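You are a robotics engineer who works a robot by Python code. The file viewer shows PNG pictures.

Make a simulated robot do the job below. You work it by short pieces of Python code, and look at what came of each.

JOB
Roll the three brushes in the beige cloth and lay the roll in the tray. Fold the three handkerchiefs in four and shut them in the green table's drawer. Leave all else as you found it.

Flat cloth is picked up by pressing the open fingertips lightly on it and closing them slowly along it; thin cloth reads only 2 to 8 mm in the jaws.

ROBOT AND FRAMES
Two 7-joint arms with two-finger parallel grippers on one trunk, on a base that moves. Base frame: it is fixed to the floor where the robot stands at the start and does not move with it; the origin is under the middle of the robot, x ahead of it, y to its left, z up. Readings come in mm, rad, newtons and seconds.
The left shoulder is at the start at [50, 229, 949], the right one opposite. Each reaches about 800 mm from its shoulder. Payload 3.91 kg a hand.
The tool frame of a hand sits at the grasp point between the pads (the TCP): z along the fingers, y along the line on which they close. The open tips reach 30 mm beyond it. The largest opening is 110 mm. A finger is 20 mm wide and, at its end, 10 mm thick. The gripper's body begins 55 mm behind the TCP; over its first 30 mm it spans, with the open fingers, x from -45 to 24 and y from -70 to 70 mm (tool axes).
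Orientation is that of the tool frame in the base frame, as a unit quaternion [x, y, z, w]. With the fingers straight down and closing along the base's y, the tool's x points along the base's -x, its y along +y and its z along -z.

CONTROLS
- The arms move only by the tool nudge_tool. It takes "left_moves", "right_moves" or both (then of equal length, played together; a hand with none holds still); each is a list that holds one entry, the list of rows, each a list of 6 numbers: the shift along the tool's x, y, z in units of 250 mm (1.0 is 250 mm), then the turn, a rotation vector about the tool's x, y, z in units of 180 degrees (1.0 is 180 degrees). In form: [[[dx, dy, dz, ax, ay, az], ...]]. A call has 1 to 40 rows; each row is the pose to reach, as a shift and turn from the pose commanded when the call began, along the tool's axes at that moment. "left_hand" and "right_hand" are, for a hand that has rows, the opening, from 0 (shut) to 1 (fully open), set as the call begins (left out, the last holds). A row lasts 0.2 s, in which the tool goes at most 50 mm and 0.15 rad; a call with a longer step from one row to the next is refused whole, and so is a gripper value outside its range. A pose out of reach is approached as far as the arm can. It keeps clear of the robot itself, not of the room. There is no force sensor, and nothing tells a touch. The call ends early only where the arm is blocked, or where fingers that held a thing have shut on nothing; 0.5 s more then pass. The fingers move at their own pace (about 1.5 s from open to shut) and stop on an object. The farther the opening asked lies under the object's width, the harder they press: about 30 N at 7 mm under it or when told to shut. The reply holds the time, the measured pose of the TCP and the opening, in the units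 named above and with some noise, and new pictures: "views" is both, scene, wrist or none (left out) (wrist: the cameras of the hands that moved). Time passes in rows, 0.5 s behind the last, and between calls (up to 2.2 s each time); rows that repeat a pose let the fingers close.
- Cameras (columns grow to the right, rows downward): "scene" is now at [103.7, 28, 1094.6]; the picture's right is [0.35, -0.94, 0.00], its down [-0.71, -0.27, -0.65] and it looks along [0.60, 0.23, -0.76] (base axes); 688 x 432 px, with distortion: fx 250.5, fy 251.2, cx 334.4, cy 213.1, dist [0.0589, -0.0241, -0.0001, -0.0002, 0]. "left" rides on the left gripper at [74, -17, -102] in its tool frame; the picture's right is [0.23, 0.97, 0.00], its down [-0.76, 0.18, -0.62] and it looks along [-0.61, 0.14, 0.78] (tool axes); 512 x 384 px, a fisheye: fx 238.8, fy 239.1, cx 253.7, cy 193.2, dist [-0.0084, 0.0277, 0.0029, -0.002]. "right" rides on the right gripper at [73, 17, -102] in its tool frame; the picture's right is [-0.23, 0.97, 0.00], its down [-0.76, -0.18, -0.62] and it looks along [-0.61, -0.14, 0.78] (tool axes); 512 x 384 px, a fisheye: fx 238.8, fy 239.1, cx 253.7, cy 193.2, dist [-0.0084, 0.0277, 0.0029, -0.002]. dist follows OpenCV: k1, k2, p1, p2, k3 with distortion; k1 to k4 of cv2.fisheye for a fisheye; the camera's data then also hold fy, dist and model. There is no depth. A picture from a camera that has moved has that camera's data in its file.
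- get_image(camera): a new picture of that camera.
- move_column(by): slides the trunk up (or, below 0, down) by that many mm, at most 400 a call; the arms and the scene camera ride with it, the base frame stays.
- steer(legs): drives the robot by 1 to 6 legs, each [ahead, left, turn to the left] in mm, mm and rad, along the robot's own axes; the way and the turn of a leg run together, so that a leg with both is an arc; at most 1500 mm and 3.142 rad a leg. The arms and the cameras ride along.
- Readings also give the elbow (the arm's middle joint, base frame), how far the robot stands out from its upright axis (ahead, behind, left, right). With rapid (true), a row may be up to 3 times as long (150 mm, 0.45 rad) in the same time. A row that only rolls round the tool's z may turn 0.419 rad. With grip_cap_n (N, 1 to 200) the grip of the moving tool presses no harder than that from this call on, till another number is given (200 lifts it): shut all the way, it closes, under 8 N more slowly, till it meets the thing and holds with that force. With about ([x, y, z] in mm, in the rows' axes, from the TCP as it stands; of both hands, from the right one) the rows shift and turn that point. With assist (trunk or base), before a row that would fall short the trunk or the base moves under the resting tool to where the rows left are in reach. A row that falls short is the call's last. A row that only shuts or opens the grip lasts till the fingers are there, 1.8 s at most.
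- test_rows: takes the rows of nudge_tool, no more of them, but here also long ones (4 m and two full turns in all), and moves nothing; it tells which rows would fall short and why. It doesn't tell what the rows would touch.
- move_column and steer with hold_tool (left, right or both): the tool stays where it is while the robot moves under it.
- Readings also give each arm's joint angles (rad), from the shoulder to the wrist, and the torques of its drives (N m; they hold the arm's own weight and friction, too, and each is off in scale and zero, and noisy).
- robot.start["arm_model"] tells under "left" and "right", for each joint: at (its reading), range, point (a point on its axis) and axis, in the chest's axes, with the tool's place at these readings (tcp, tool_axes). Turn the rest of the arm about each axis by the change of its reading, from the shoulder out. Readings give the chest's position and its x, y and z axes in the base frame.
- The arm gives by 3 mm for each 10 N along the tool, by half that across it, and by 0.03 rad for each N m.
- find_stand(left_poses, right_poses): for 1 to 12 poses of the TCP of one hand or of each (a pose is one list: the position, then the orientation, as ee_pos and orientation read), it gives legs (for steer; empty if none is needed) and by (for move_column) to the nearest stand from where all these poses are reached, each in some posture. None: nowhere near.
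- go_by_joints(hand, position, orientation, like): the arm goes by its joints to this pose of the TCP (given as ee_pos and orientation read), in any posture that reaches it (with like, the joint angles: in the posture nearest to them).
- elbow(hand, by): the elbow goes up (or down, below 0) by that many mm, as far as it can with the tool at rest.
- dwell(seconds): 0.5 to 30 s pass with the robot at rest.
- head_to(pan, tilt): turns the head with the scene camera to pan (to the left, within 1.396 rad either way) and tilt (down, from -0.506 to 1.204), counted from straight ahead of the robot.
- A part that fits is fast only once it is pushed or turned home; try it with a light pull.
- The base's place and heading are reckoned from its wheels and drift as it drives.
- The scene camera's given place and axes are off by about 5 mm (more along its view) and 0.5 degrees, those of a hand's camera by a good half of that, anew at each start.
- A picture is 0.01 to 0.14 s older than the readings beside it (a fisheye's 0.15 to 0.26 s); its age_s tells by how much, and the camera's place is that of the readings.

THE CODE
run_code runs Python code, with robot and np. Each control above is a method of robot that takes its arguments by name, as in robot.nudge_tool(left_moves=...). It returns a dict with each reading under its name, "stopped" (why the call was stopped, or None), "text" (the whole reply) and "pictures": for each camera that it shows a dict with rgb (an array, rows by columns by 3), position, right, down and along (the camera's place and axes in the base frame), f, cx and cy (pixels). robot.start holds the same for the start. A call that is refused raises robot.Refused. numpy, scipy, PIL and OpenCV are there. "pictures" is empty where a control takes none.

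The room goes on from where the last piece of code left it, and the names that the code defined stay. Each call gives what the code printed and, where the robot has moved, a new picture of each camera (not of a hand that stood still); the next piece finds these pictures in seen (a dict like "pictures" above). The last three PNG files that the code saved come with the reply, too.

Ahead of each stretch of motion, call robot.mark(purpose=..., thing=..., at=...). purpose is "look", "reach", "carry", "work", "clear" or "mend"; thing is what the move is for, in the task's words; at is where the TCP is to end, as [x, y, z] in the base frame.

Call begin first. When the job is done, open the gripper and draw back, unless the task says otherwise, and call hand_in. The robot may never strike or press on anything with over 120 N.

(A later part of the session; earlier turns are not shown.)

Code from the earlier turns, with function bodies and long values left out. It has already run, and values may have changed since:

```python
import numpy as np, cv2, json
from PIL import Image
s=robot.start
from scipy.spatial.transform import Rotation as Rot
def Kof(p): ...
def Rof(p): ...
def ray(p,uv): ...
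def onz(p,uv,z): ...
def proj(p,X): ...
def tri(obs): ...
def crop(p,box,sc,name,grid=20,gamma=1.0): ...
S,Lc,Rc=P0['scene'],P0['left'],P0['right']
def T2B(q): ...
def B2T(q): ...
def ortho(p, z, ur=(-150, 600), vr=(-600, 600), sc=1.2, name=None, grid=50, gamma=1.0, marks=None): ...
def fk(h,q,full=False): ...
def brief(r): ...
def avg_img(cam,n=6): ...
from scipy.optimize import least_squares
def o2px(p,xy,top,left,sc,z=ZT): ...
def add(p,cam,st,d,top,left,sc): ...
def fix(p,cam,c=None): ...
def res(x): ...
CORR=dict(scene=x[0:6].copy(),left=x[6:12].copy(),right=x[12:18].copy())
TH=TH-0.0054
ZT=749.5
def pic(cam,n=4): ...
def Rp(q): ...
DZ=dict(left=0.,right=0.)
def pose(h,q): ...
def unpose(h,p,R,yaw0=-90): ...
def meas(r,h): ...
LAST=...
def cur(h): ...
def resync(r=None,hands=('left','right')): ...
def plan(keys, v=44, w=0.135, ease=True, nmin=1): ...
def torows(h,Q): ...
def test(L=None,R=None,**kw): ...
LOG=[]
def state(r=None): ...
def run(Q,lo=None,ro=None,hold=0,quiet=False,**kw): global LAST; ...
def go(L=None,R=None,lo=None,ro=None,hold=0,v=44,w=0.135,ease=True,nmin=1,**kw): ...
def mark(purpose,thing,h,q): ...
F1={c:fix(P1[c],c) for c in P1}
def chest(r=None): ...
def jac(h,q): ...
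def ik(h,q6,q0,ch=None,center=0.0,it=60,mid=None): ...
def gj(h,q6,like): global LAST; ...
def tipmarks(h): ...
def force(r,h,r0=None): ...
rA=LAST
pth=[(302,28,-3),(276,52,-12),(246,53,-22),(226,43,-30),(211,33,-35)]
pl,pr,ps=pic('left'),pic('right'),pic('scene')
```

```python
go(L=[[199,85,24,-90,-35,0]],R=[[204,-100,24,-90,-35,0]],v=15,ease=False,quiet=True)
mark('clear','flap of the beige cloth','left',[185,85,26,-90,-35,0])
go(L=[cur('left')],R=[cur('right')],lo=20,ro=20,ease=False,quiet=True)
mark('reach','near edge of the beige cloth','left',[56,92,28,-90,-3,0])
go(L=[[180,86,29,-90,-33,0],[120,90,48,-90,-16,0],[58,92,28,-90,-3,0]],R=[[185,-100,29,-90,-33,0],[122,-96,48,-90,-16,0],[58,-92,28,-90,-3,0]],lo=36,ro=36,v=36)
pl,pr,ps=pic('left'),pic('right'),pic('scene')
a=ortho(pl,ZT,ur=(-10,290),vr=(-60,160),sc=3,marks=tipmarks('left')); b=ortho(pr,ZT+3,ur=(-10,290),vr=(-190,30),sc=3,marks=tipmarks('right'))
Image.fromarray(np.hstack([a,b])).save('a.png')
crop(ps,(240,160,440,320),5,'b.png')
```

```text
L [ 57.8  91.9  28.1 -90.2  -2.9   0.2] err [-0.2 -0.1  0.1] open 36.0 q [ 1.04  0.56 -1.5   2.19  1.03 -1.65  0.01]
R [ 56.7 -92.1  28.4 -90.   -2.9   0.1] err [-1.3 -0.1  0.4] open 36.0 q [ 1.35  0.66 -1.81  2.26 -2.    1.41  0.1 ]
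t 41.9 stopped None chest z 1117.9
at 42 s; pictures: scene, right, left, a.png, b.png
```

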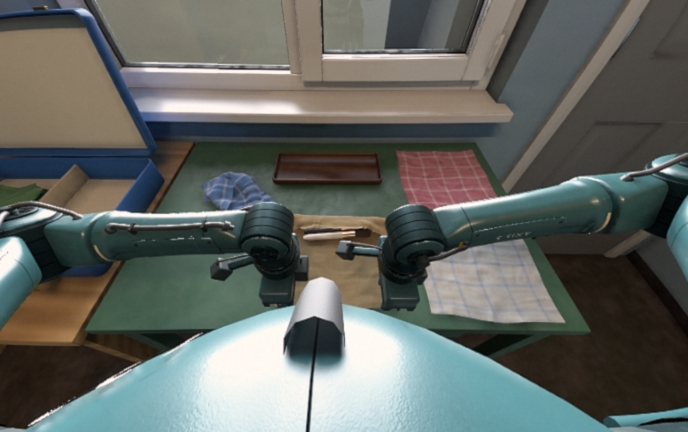

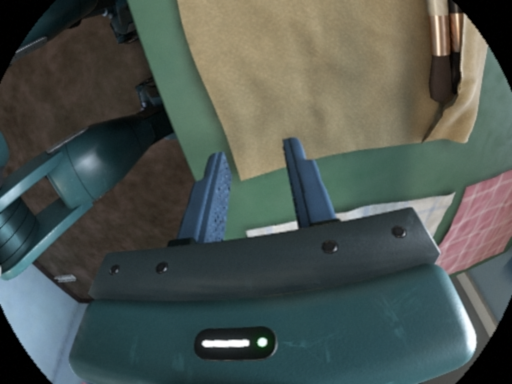

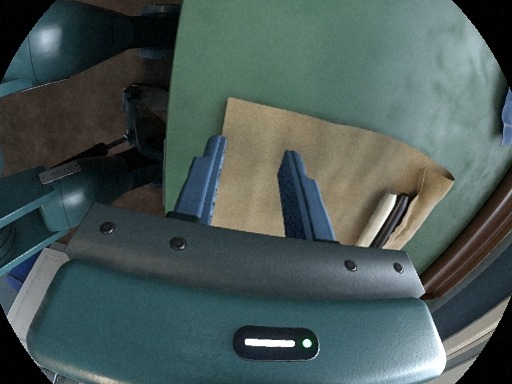

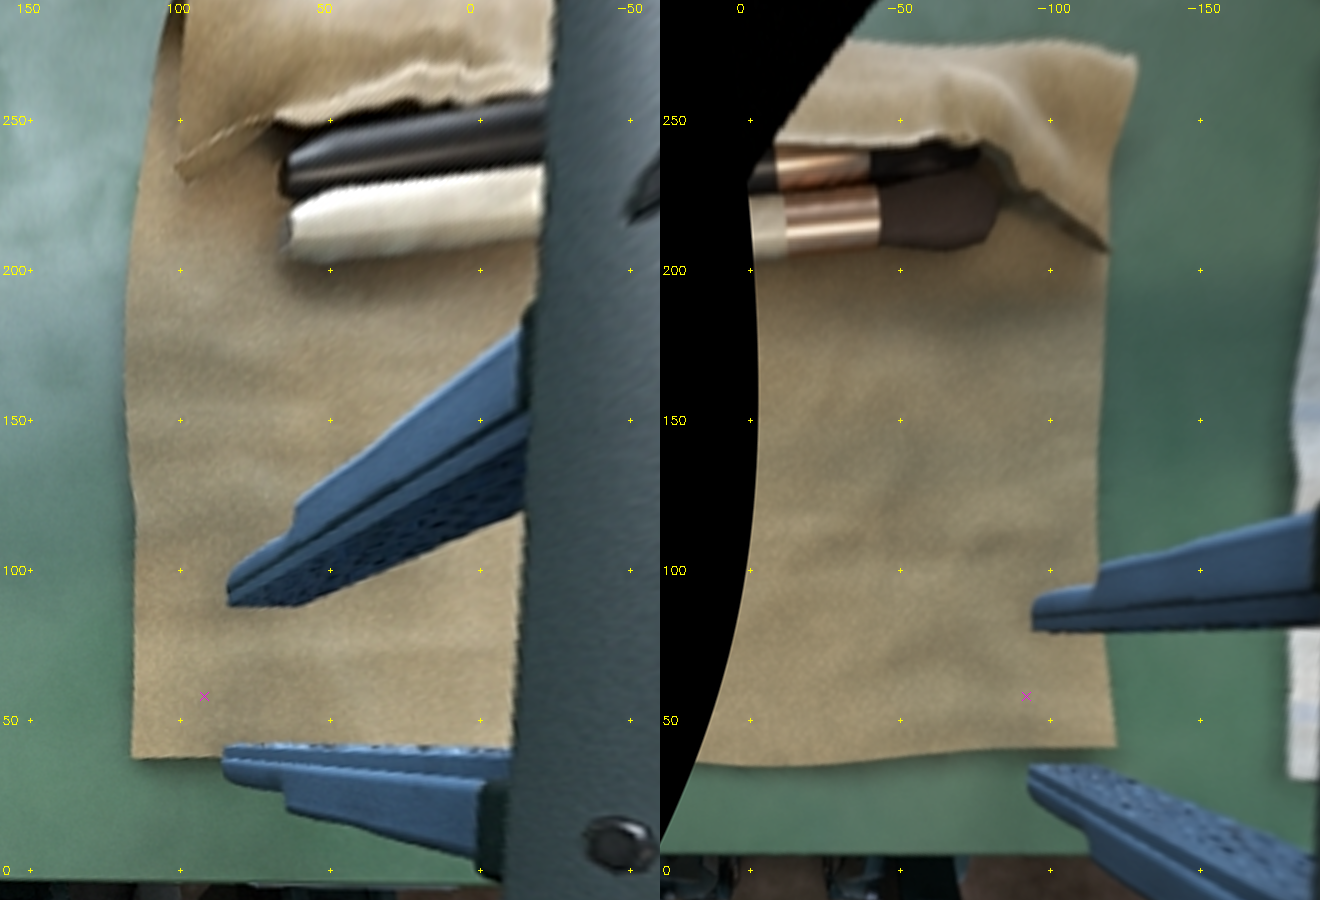

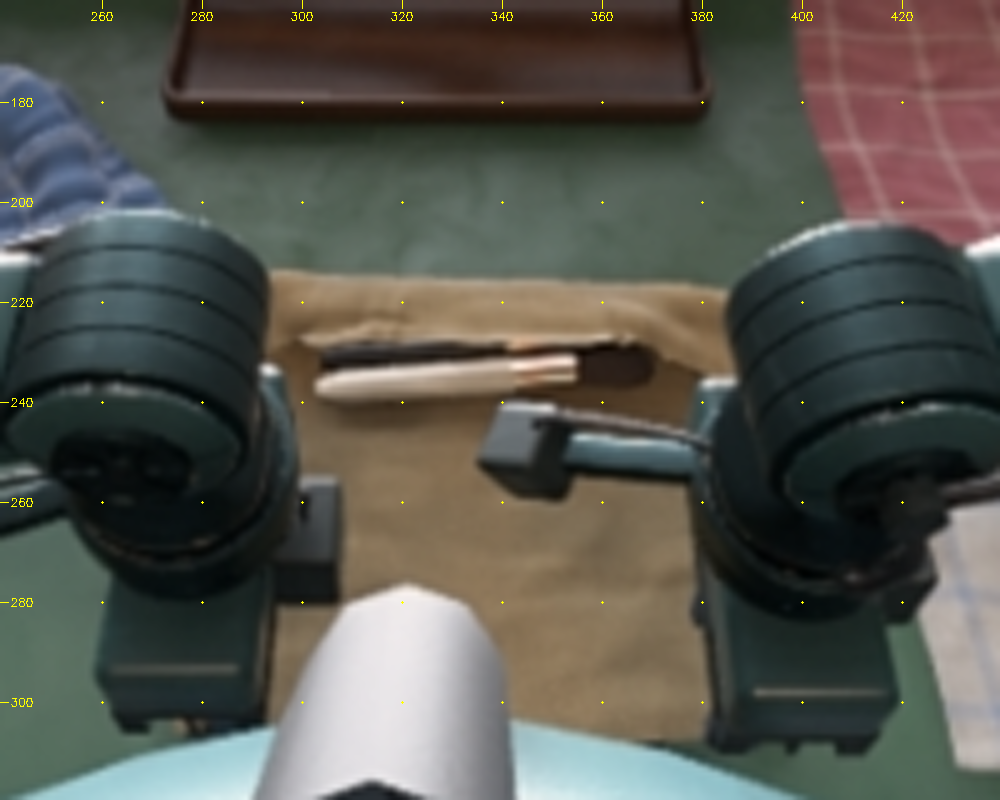

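```python
def camtool(h):
    p=s['pictures'][h]; t,R=meas(s,h); q=dict(p); q['position']=R.T@(np.array(p['position'])-t)
    for k in('right','down','along'): q[k]=R.T@np.array(p[k])
    return q
TIP={'left':[(35.0,-1,1,(226.5,137.5)),(35.0,1,1,(284.5,149.5)),(35.0,1,-1,(276.5,173)),(109.9,-1,1,(168,127.5)),(109.9,1,1,(337,163)),(109.9,1,-1,(327,184))],
     'right':[(35.6,-1,1,(223,151.5)),(35.6,-1,-1,(231.5,174)),(35.6,1,1,(282,139.5)),(109.9,-1,1,(171.5,163.5)),(109.9,-1,-1,(182.5,185)),(109.9,1,1,(340,129))]}
def rs(x):
    out=[]
    for i,h in enumerate(TIP):
        c=fix(camtool(h),h,x[6*i:6*i+6])
        for w,sy,sx,uv in TIP[h]: out+=list((proj(c,[sx*x[12],sy*(w/2+x[13]),30])-uv)/0.8)
        out+=list(x[6*i:6*i+6]/[2.5,2.5,2.5,.005,.005,.005])
    return np.r_[out,(x[12]-10)/1,x[13]/1]
so=least_squares(rs,np.r_[np.zeros(12),10,0]); print(so.x, so.fun.round(1))
CORR['left']=so.x[:6].copy(); CORR['right']=so.x[6:12].copy()
def fmarks(h,q=None,w=None):
    q=cur(h) if q is None else np.array(q,float); w=LAST[h+'_opening'] if w is None else w
    p,R=pose(h,q); return [B2T(p+R@[sx*10,sy*w/2,30])[:2] for sx in(-1,1) for sy in(-1,1)]
pl,pr=pic('left'),pic('right')
a=ortho(pl,ZT+DZ['left']+1,ur=(-10,120),vr=(0,160),sc=4,marks=fmarks('left'),grid=10); b=ortho(pr,ZT+DZ['right']+1,ur=(-10,120),vr=(-160,0),sc=4,marks=fmarks('right'),grid=10)
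Image.fromarray(np.hstack([a,b])).save('a.png')
```

```text
[ 0.924  0.264  0.006  0.     0.    -0.001 -1.184 -0.174 -0.716 -0.    -0.001  0.     9.11   0.829] [ 0.4  0.2  0.1  0.3  0.   0.3 -0.3 -0.1  0.1 -0.5 -0.3 -0.2  0.4  0.1  0.   0.   0.  -0.2  0.6 -0.3 -0.1  0.6 -0.2 -0.4  0.3  0.2 -0.8 -0.2 -0.
  0.2 -0.5 -0.1 -0.3 -0.  -0.3  0.1 -0.9  0.8]
at 42 s; pictures: a.png
```

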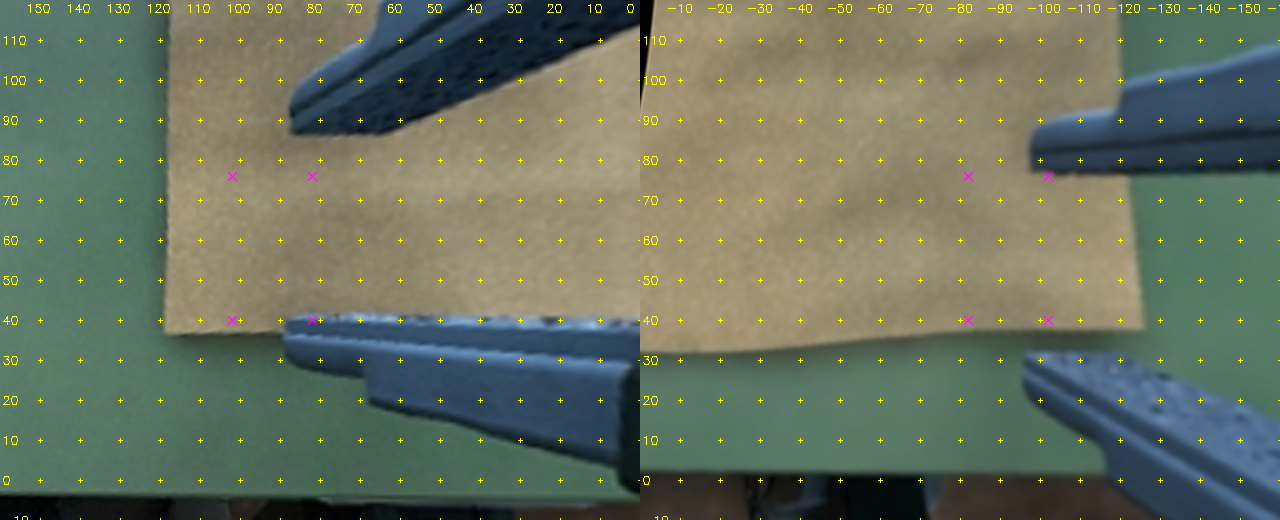

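```python
rA=LAST
mark('reach','near edge of the beige cloth','left',[51,95,-1.5,-90,-3,0])
go(L=[[51,95,-1.5,-90,-3,0]],R=[[53,-100,-1.5,-90,-3,0]],v=15)
eL,eR=[(unpose(h,*meas(LAST,h))-cur(h))[2] for h in('left','right')]
print(force(LAST,'left',rA),force(LAST,'right',rA))
if min(eL,eR)>1.5:
    mark('work','near edge of the beige cloth','left',[61,95,-1.5,-90,-2,0])
    go(L=[[61,95,-1.5,-90,-2,0]],R=[[63,-100,-1.5,-90,-2,0]],lo=0,ro=0,nmin=3,ease=False,hold=2)
```

```text
L [ 52.5  94.    5.8 -90.2  -2.9   0.5] err [ 1.5 -1.   7.3] open 35.6 q [ 1.    0.57 -1.54  2.17  0.97 -1.6  -0.  ]
R [  52.5 -100.7    0.6  -90.    -3.1    0.1] err [-0.5 -0.7  2.1] open 36.0 q [ 1.3   0.68 -1.86  2.23 -2.09  1.36  0.09]
t 43.0 stopped None chest z 1118.4
[ 1.402  1.65  17.852] [2.449 3.172 3.514]
L [ 63.4  93.6   5.5 -90.2  -2.6   0.3] err [ 2.4 -1.4  7. ] open 3.6 q [ 1.01  0.56 -1.53  2.13  0.99 -1.59 -0.03]
R [  62.9 -100.6    0.4  -89.8   -2.     0.1] err [-0.1 -0.6  1.9] open 2.3 q [ 1.32  0.67 -1.86  2.19 -2.04  1.34  0.04]
t 44.4 stopped None chest z 1118.6
at 44 s; pictures: scene, right, left
```

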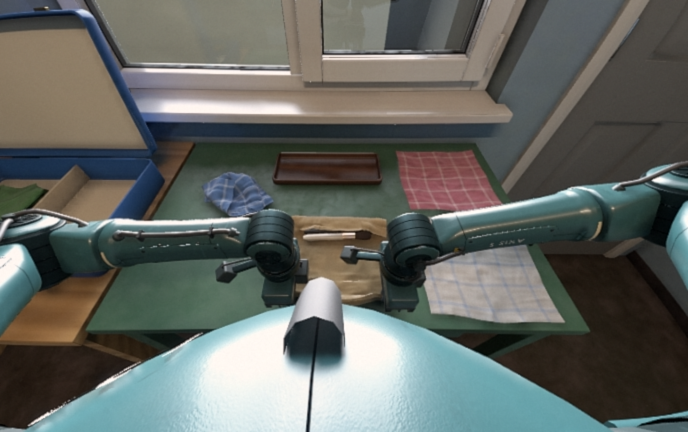

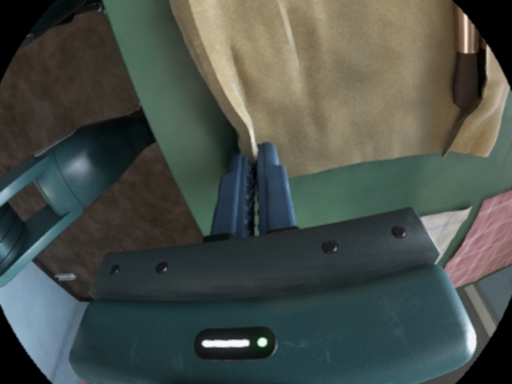

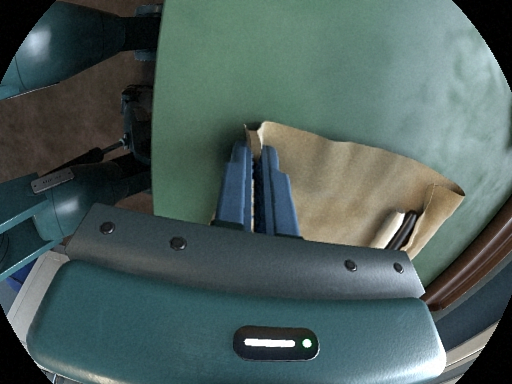

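```python
CONTACT=[('left',320,85,-0.2),('right',321,-100,3.2),('left',52,95,4.1),('right',53,-100,2.3)]
mark('work','beige cloth round the brushes','left',[328,92,40,-90,0,0])
pth=[(75,40,-4),(125,105,-6),(196,133,-5),(264,124,-3),(312,93,0),(329,50,0)]
go(L=[[u-3,95-5*i/5,z,-90,l,0] for i,(u,z,l) in enumerate(pth)],R=[[u+3,-100,z,-90,l,0] for u,z,l in pth],v=32)
pl,pr,ps=pic('left'),pic('right'),pic('scene')
crop(ps,(240,160,440,320),5,'b.png')
```

```text
L [327.   90.6  50.1 -89.8  -0.   -0.2] err [1.  0.6 0.1] open 2.0 q [ 1.28  0.18 -1.35  0.96  1.24 -1.54 -0.82]
R [ 331.4 -100.1   50.   -89.8   -0.1    0.1] err [-0.6 -0.1  0. ] open 2.0 q [ 1.43  0.3  -1.65  1.03 -1.63  1.4  -0.83]
t 47.8 stopped None chest z 1118.8
at 48 s; pictures: scene, right, left, b.png
```

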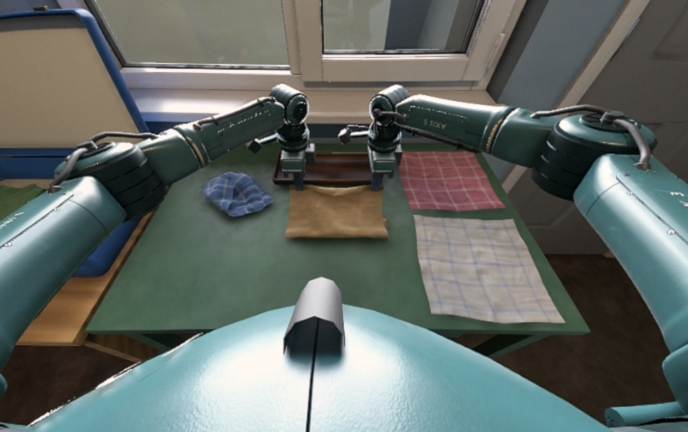

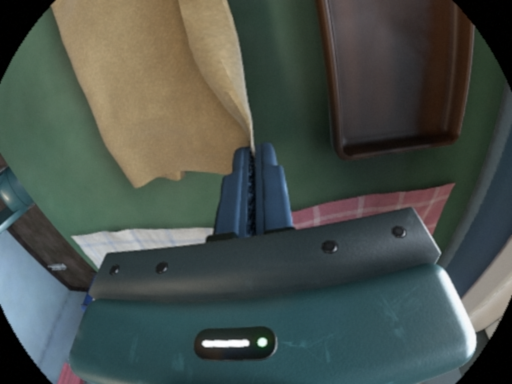

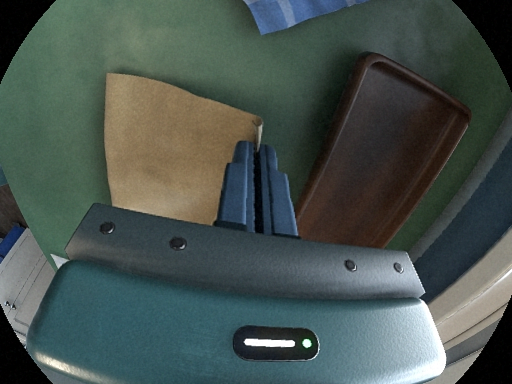

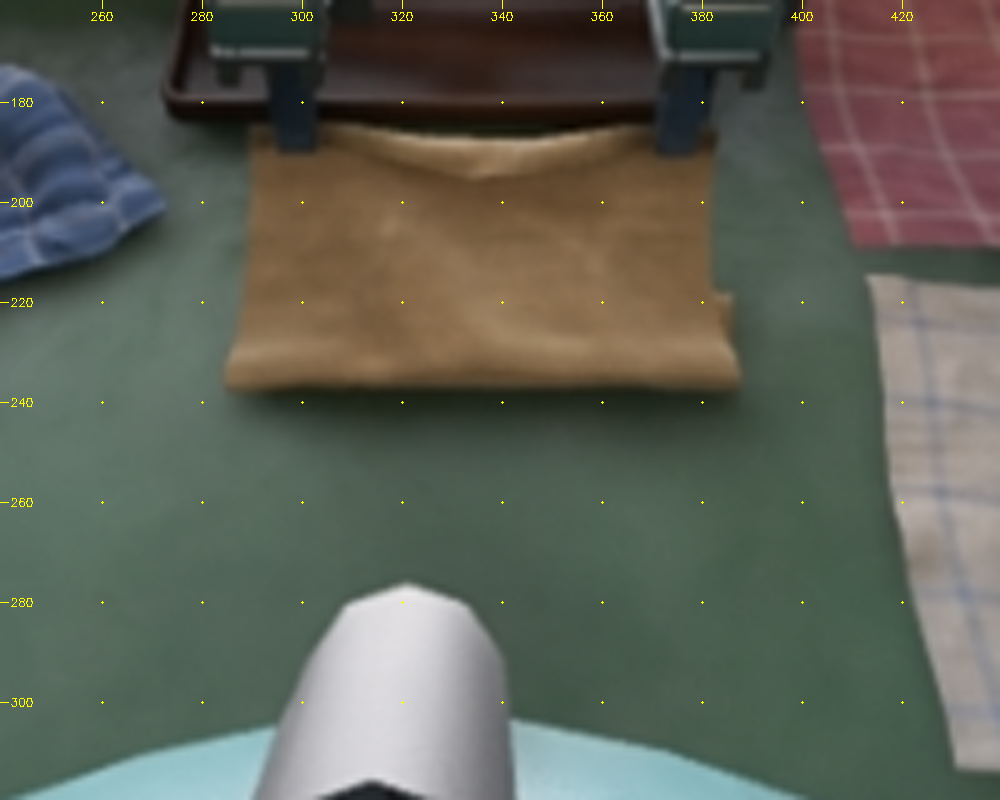

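```python
a=ortho(pl,ZT+12,ur=(150,400),vr=(-40,160),sc=2.5); b=ortho(pr,ZT+12,ur=(150,400),vr=(-160,20),sc=2.5); c=ortho(ps,ZT+12,ur=(150,400),vr=(-150,150),sc=2.5)
Image.fromarray(np.hstack([a,b,c])).save('a.png')
```

```text
at 48 s; pictures: a.png
```

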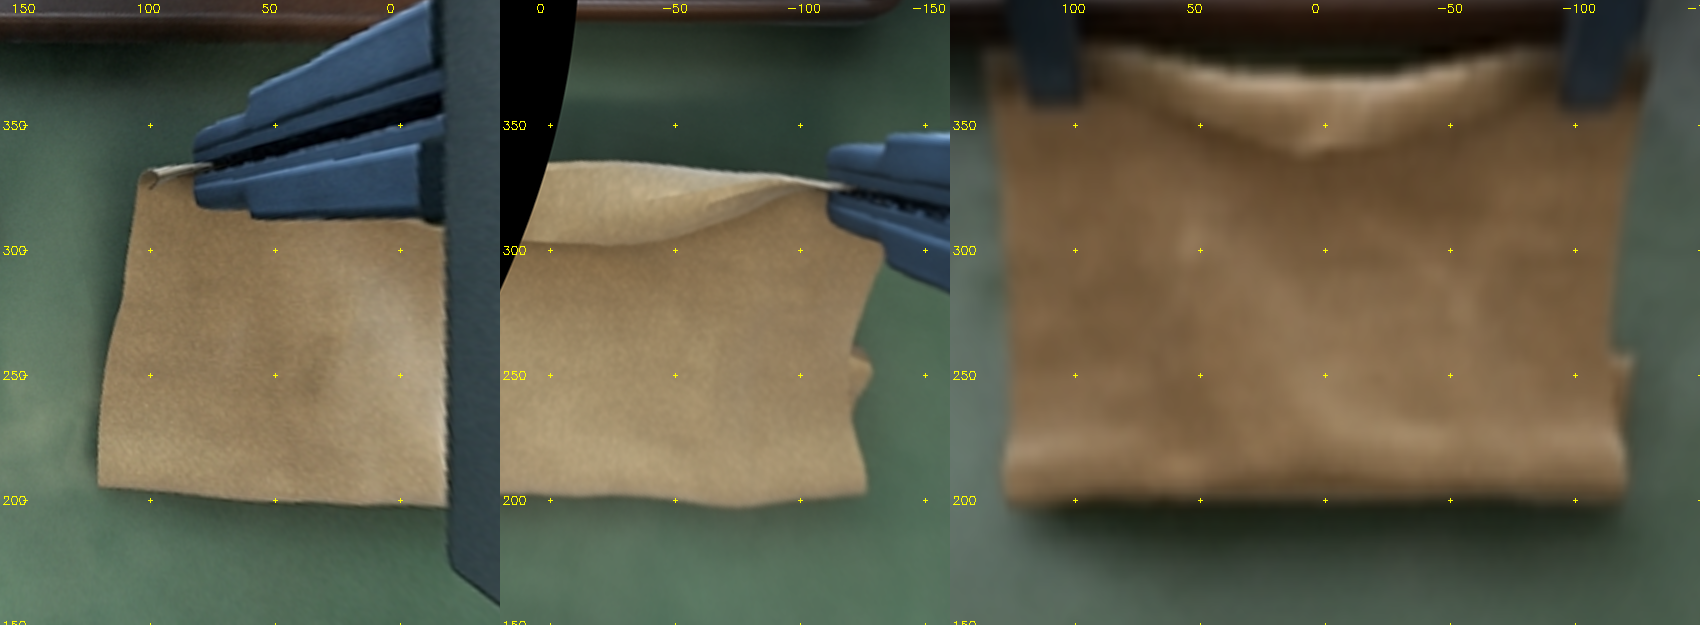

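```python
go(L=[[336,90,28,-90,2,0],[337,90,8,-90,3,0]],R=[[340,-100,28,-90,4,0],[341,-100,8,-90,6,0]],v=22,quiet=True)
mark('clear','edge of the beige cloth','left',[345,90,40,-90,0,0])
go(L=[cur('left')],R=[cur('right')],lo=24,ro=24,ease=False,quiet=True)
go(L=[[340,90,24,-90,2,0],[340,92,45,-90,0,0],[290,90,75,-90,-5,0]],R=[[345,-100,24,-90,4,0],[345,-110,45,-90,0,0],[290,-200,90,-90,0,0]],v=30)
pl,pr,ps=pic('left'),pic('right'),pic('scene')
a=ortho(pl,ZT+8,ur=(150,400),vr=(-40,160),sc=2.5); b=ortho(pr,ZT+8,ur=(150,400),vr=(-160,20),sc=2.5); c=ortho(ps,ZT+8,ur=(150,400),vr=(-150,150),sc=2.5)
Image.fromarray(np.hstack([a,b,c])).save('a.png')
```

```text
L [290.2  90.4  75.3 -90.1  -5.1  -0. ] err [0.2 0.4 0.3] open 24.1 q [ 1.28  0.33 -1.36  1.34  1.2  -1.56 -0.6 ]
R [ 289.6 -200.8   90.4  -89.8    0.1   -0.1] err [-0.4 -0.8  0.4] open 24.1 q [ 1.49  0.67 -1.63  1.41 -1.61  1.45 -0.83]
t 51.8 stopped None chest z 1119.2
at 52 s; pictures: scene, right, left, a.png
```

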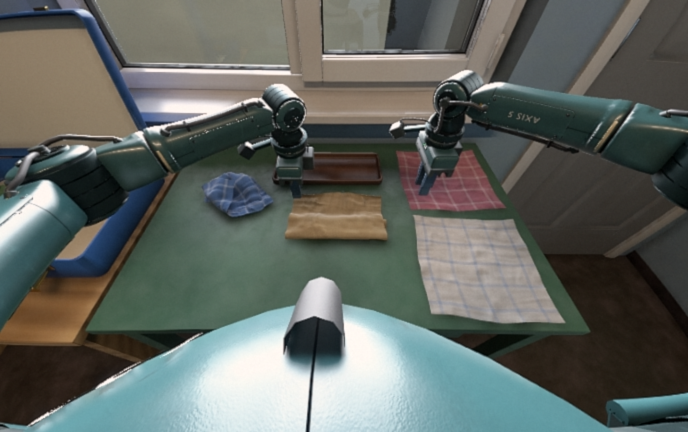

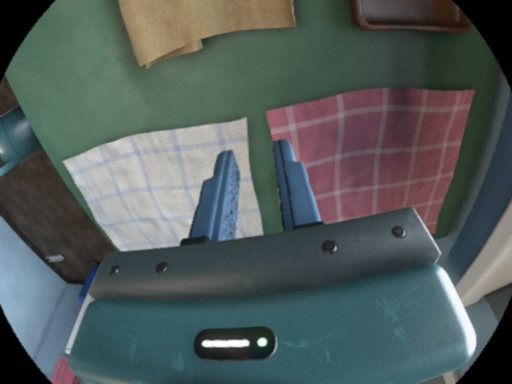

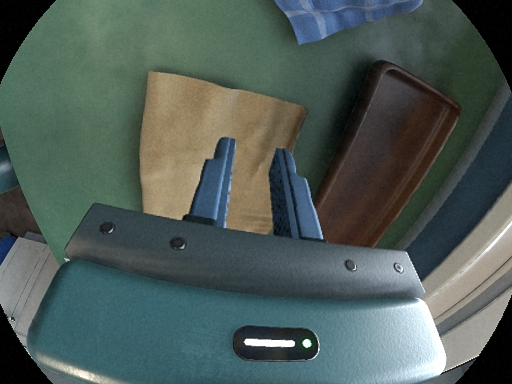

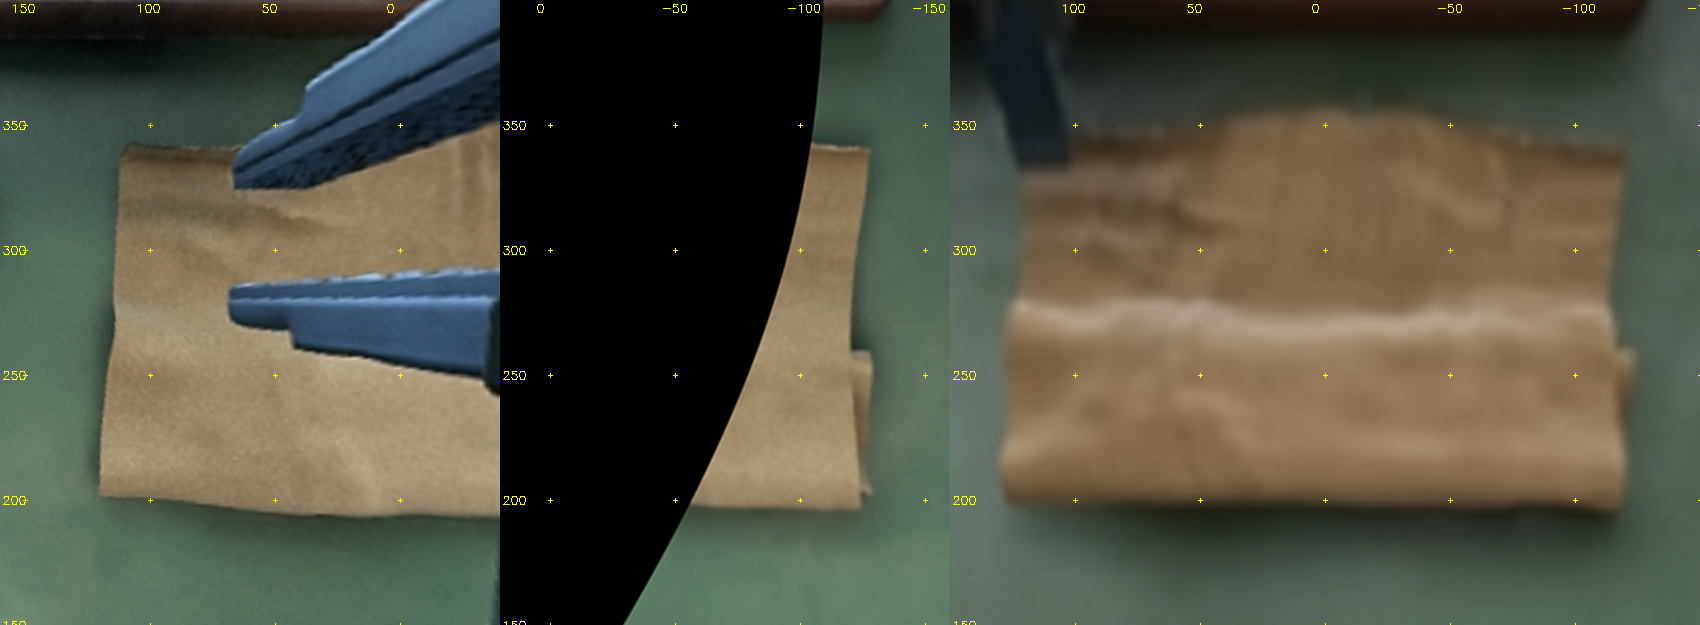

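```python
ims=[ortho(p_,ZT+22,ur=(360,560),vr=(-170,220),sc=2.2,gamma=0.6) for p_ in (pl,ps,F1['right'],F1['scene'])]
Image.fromarray(np.vstack([np.hstack(ims[:2]),np.hstack(ims[2:])])).save('a.png')
ortho(ps,0,ur=(-400,1000),vr=(-1900,-300),sc=0.6,gamma=0.6,grid=100,name='b.png')
print(B2T(LAST['chest position']))
```

```text
[-249.91    14.115 1119.2  ]
at 52 s; pictures: a.png, b.png
```

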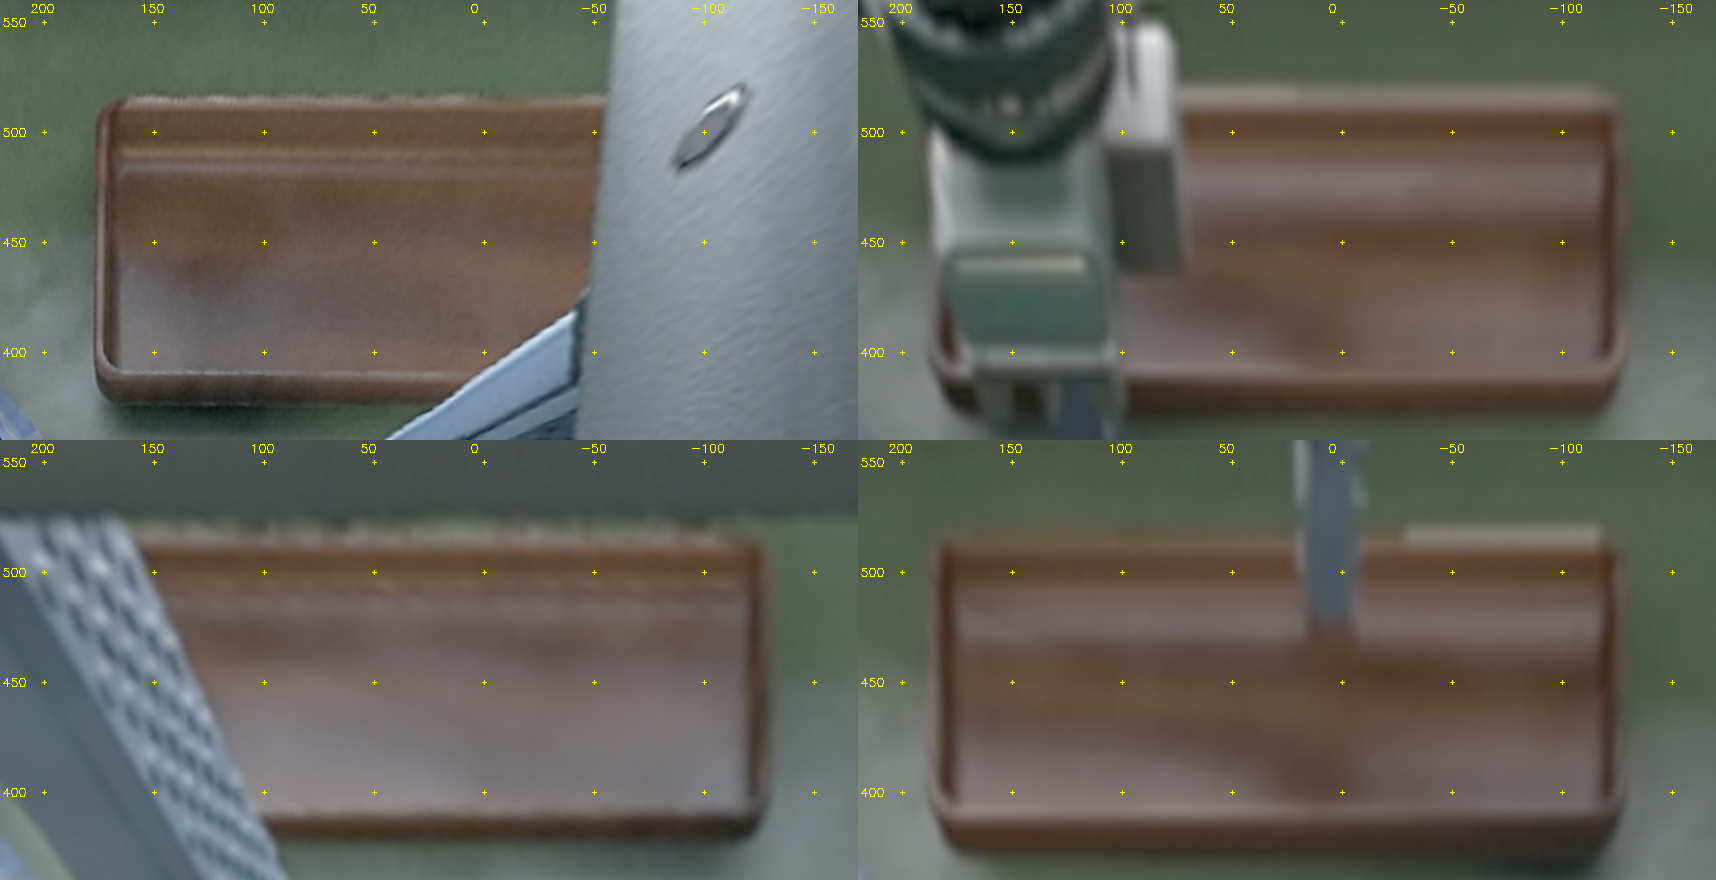

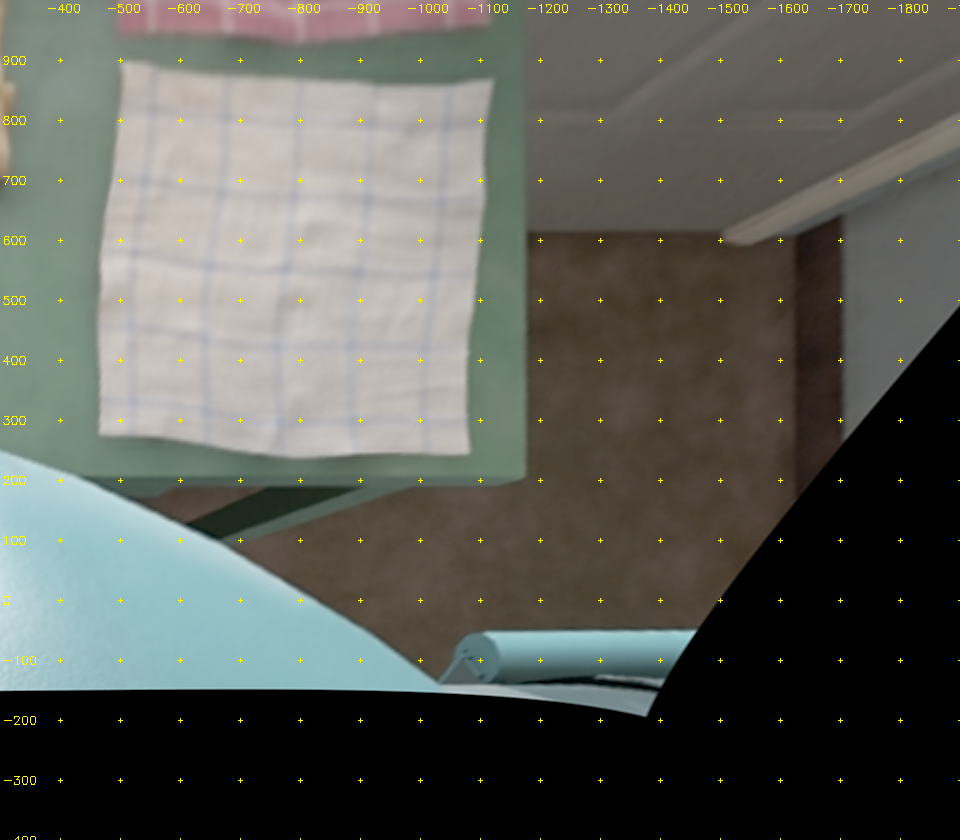

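```python
for p_,uv in((Lc,(318,52)),(Rc,(392,12)),(Lc,(117,90)),(Rc,(217,108))): print(B2T(onz(p_,uv,0)))
def steer(legs,**kw):
    global LAST
    r=robot.steer(legs=legs,**kw); LAST=r; LOG.append(r); resync(r); state(); print(B2T(r['chest position']),r['robot x, y, heading'],r['stands out']); return r
mark('reach','the roll','left',[232,-7,60,-90,0,0])
r=steer([[0,-265,0]],hold_tool='left')
go(L=[[232,-5,58,-90,0,0]],lo=95)
pl,pr,ps=pic('left'),pic('right'),pic('scene')
a=ortho(pl,ZT+12,ur=(150,540),vr=(-150,200),sc=2,marks=fmarks('left')); c=ortho(ps,ZT+12,ur=(150,540),vr=(-150,200),sc=2)
Image.fromarray(np.hstack([a,c])).save('a.png')
```

```text
[ 31.828 436.714   0.   ]
[ 40.401 428.271   0.   ]
[  27.259 -427.367    0.   ]
[  18.236 -439.275    0.   ]
L [291.9  86.5  75.3 -90.3  -4.9   0. ] err [0. 0. 0.] open 24.1 q [ 1.22  0.9  -1.27  1.41  1.31 -1.48 -1.09]
R [ 289.7 -468.7   90.1  -90.1    0.1   -0.1] err [0. 0. 0.] open 24.1 q [ 1.5   0.67 -1.63  1.4  -1.61  1.45 -0.83]
t 57.5 stopped None chest z 1117.8
[-248.74  -251.242 1117.8  ] [301.3, -210.7, 0.377] [590.0, 300.0, 530.0, 470.0]
L [231.6  -5.2  57.2 -90.1  -0.1  -0.1] err [-0.4 -0.2 -0.8] open 94.4 q [ 1.16  0.83 -1.29  1.66  1.29 -1.56 -0.78]
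R [ 289.7 -468.1   90.2  -90.1    0.1   -0.1] err [-0.   0.5  0.1] open 24.1 q [ 1.5   0.67 -1.63  1.4  -1.61  1.45 -0.83]
t 58.7 stopped None chest z 1117.9
at 59 s; pictures: scene, right, left, a.png
```

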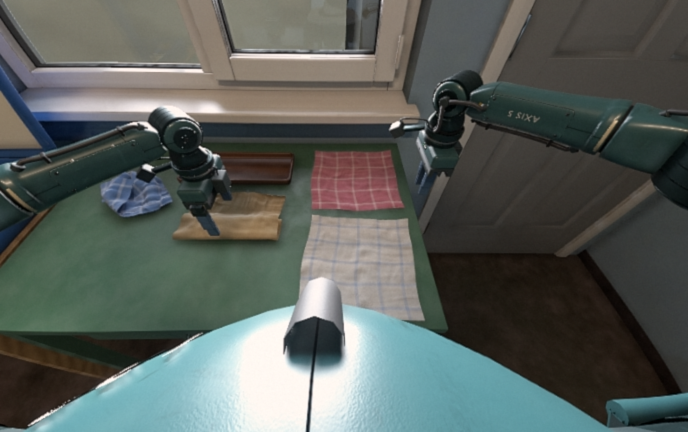

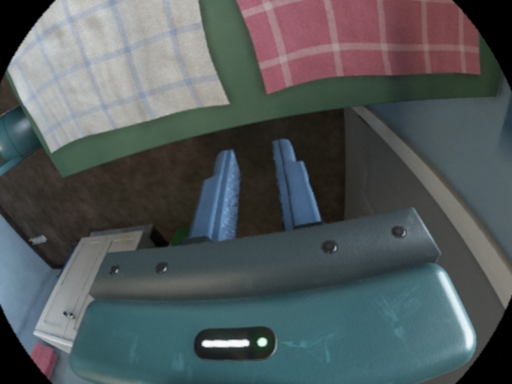

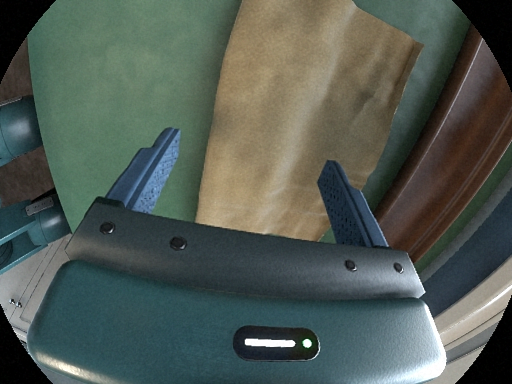

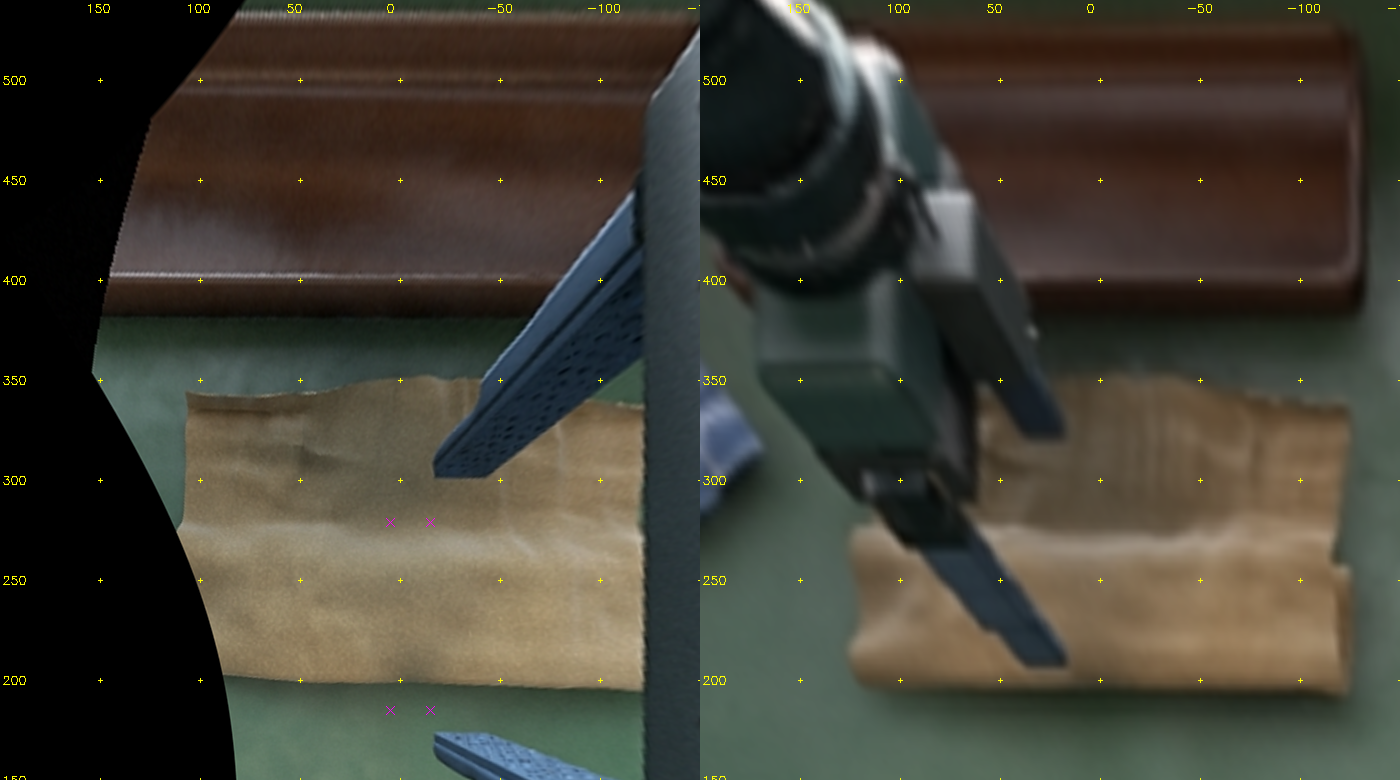

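```python
rA=LAST
mark('reach','the roll','left',[235,-6,6.5,-90,-2,0])
go(L=[[235,-6,6.5,-90,-2,0]],v=22); print(force(LAST,'left',rA))
go(L=[cur('left')],lo=0,ease=False,grip_cap_n=15)
pl,ps=pic('left'),pic('scene')
crop(ps,(140,140,340,280),5,'b.png')
test(L=[[238,-4,88,-90,-6,0],[300,4,78,-90,-10,0],[362,14,52,-90,-15,0],[425,19,40,-90,-20,0],[455,19,30,-90,-22,0],[455,19,18,-90,-22,0]])
```

```text
L [235.1  -5.3   6.7 -90.   -2.    0.1] err [0.1 0.7 0.2] open 94.4 q [ 1.07  0.81 -1.32  1.62  1.2  -1.44 -0.79]
R [ 289.7 -468.2   90.2  -90.1    0.1   -0.1] err [-0.   0.4  0.1] open 24.1 q [ 1.5   0.67 -1.63  1.4  -1.61  1.45 -0.83]
t 59.9 stopped None chest z 1117.9
[ 2.331 -0.565 -0.712]
L [235.7  -5.7   8.5 -90.   -2.2   0.2] err [0.7 0.3 2. ] open 28.4 q [ 1.07  0.81 -1.32  1.62  1.2  -1.44 -0.79]
R [ 289.6 -468.2   90.2  -90.1    0.1   -0.1] err [-0.1  0.5  0.1] open 24.1 q [ 1.5   0.67 -1.63  1.4  -1.61  1.45 -0.83]
t 63.2 stopped None chest z 1117.9
9 rows: every row is in reach
at 63 s; pictures: scene, left, b.png
```

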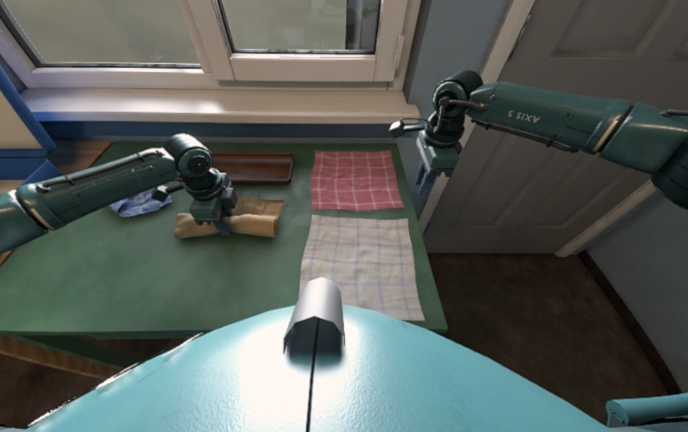

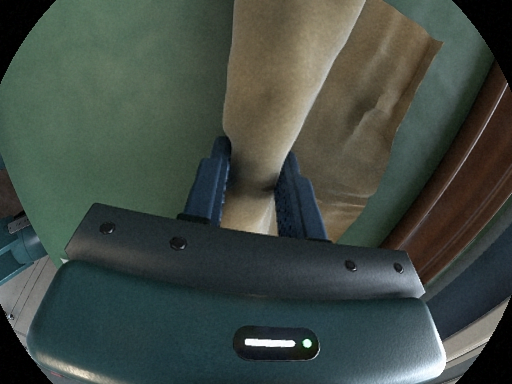

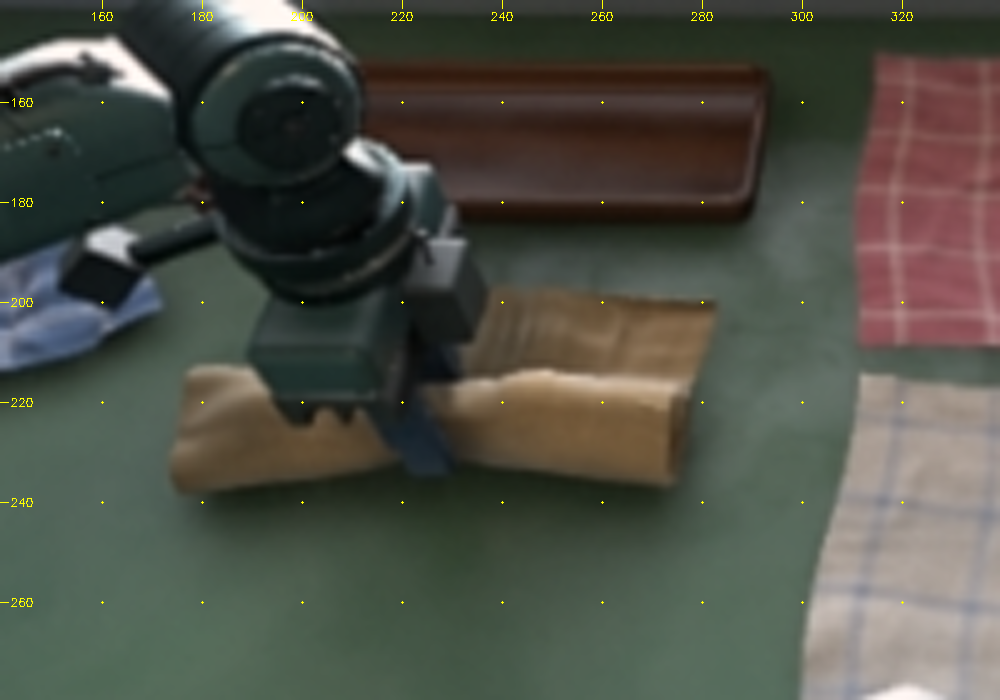

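```python
crop(pl,(150,0,460,240),4,'a.png',gamma=0.7)
pr=pic('right'); crop(pr,(0,0,512,140),3,'b.png',gamma=0.7)
```

```text
at 63 s; pictures: a.png, b.png
```

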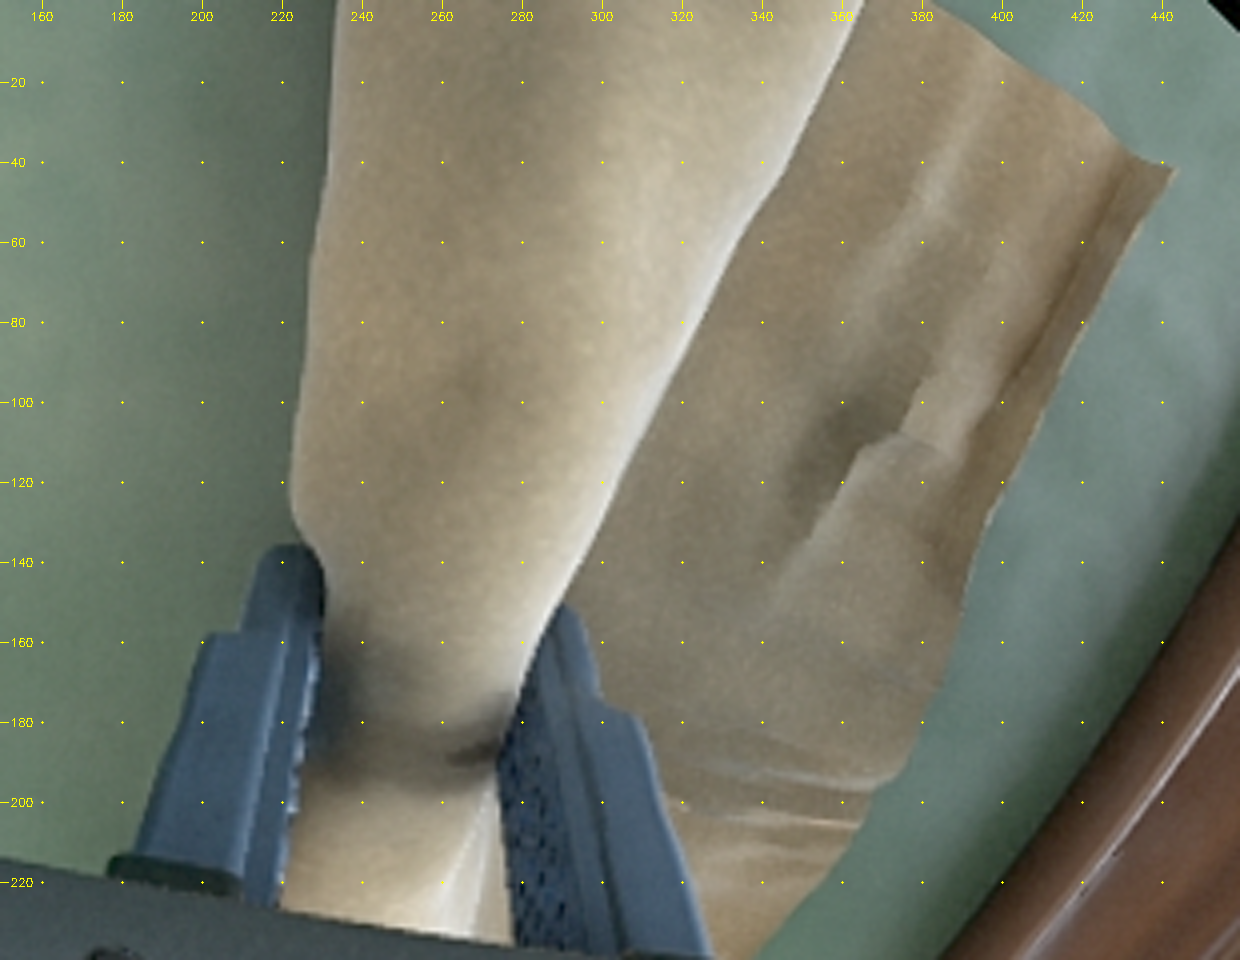

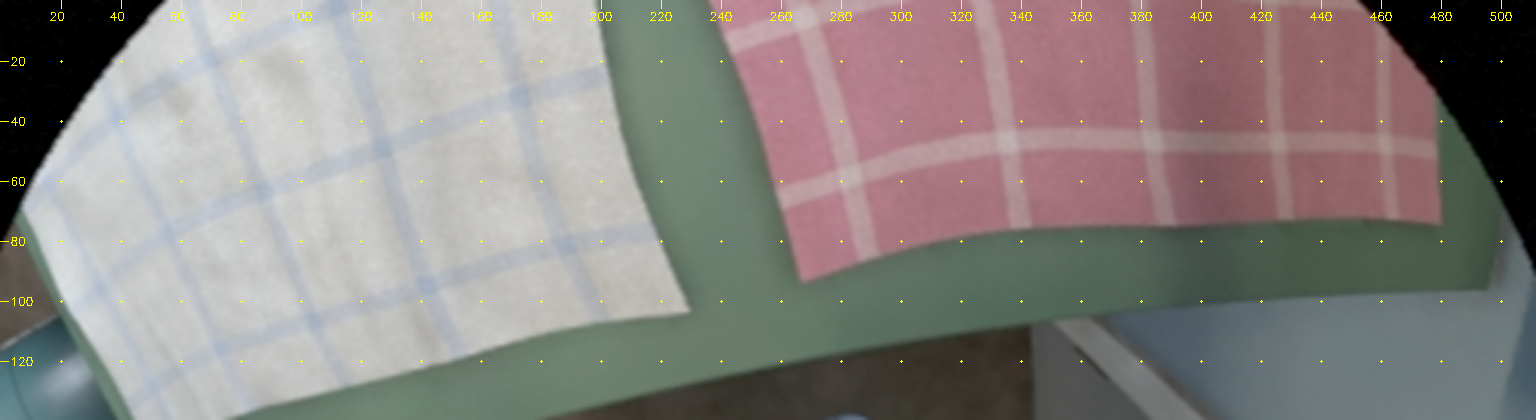

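```python
def onu(p,uv,u):
    d=ray(p,uv)[0]@Rot.from_euler('z',TH).as_matrix(); o=B2T(p['position']); q=o+d*(u-o[0])/d[0]; q[2]-=ZT; return q
def onv(p,uv,v):
    d=ray(p,uv)[0]@Rot.from_euler('z',TH).as_matrix(); o=B2T(p['position']); q=o+d*(v-o[1])/d[1]; q[2]-=ZT; return q
ps=pic('scene',8)
crop(ps,(165,195,290,250),11,'a.png',grid=10,gamma=0.8)
for uv in[(236,215.5),(248,213.5),(275,216),(180,213)]: print(uv,onu(ps,uv,245),onu(ps,uv,255))
for uv in[(218,232),(232,232),(175,238),(274,236.5)]: print(uv,B2T(onz(ps,uv,ZT+5)))
print(proj(ps,T2B([211,-6,ZT+8])))
```

```text
(236, 215.5) [245.    -22.223  39.454] [255.    -16.163  27.188]
(248, 213.5) [245.    -52.646  46.947] [255.    -47.375  34.875]
(275, 216) [ 245.    -114.946   37.355] [ 255.    -111.291   25.035]
(180, 213) [245.    104.183  49.008] [255.    113.521  36.99 ]
(218, 232) [221.247  25.293 754.5  ]
(232, 232) [221.064  -8.326 754.5  ]
(175, 238) [204.381 120.351 754.5  ]
(274, 236.5) [ 207.231 -112.379  754.5  ]
[229.544 234.699]
at 63 s; pictures: a.png
```

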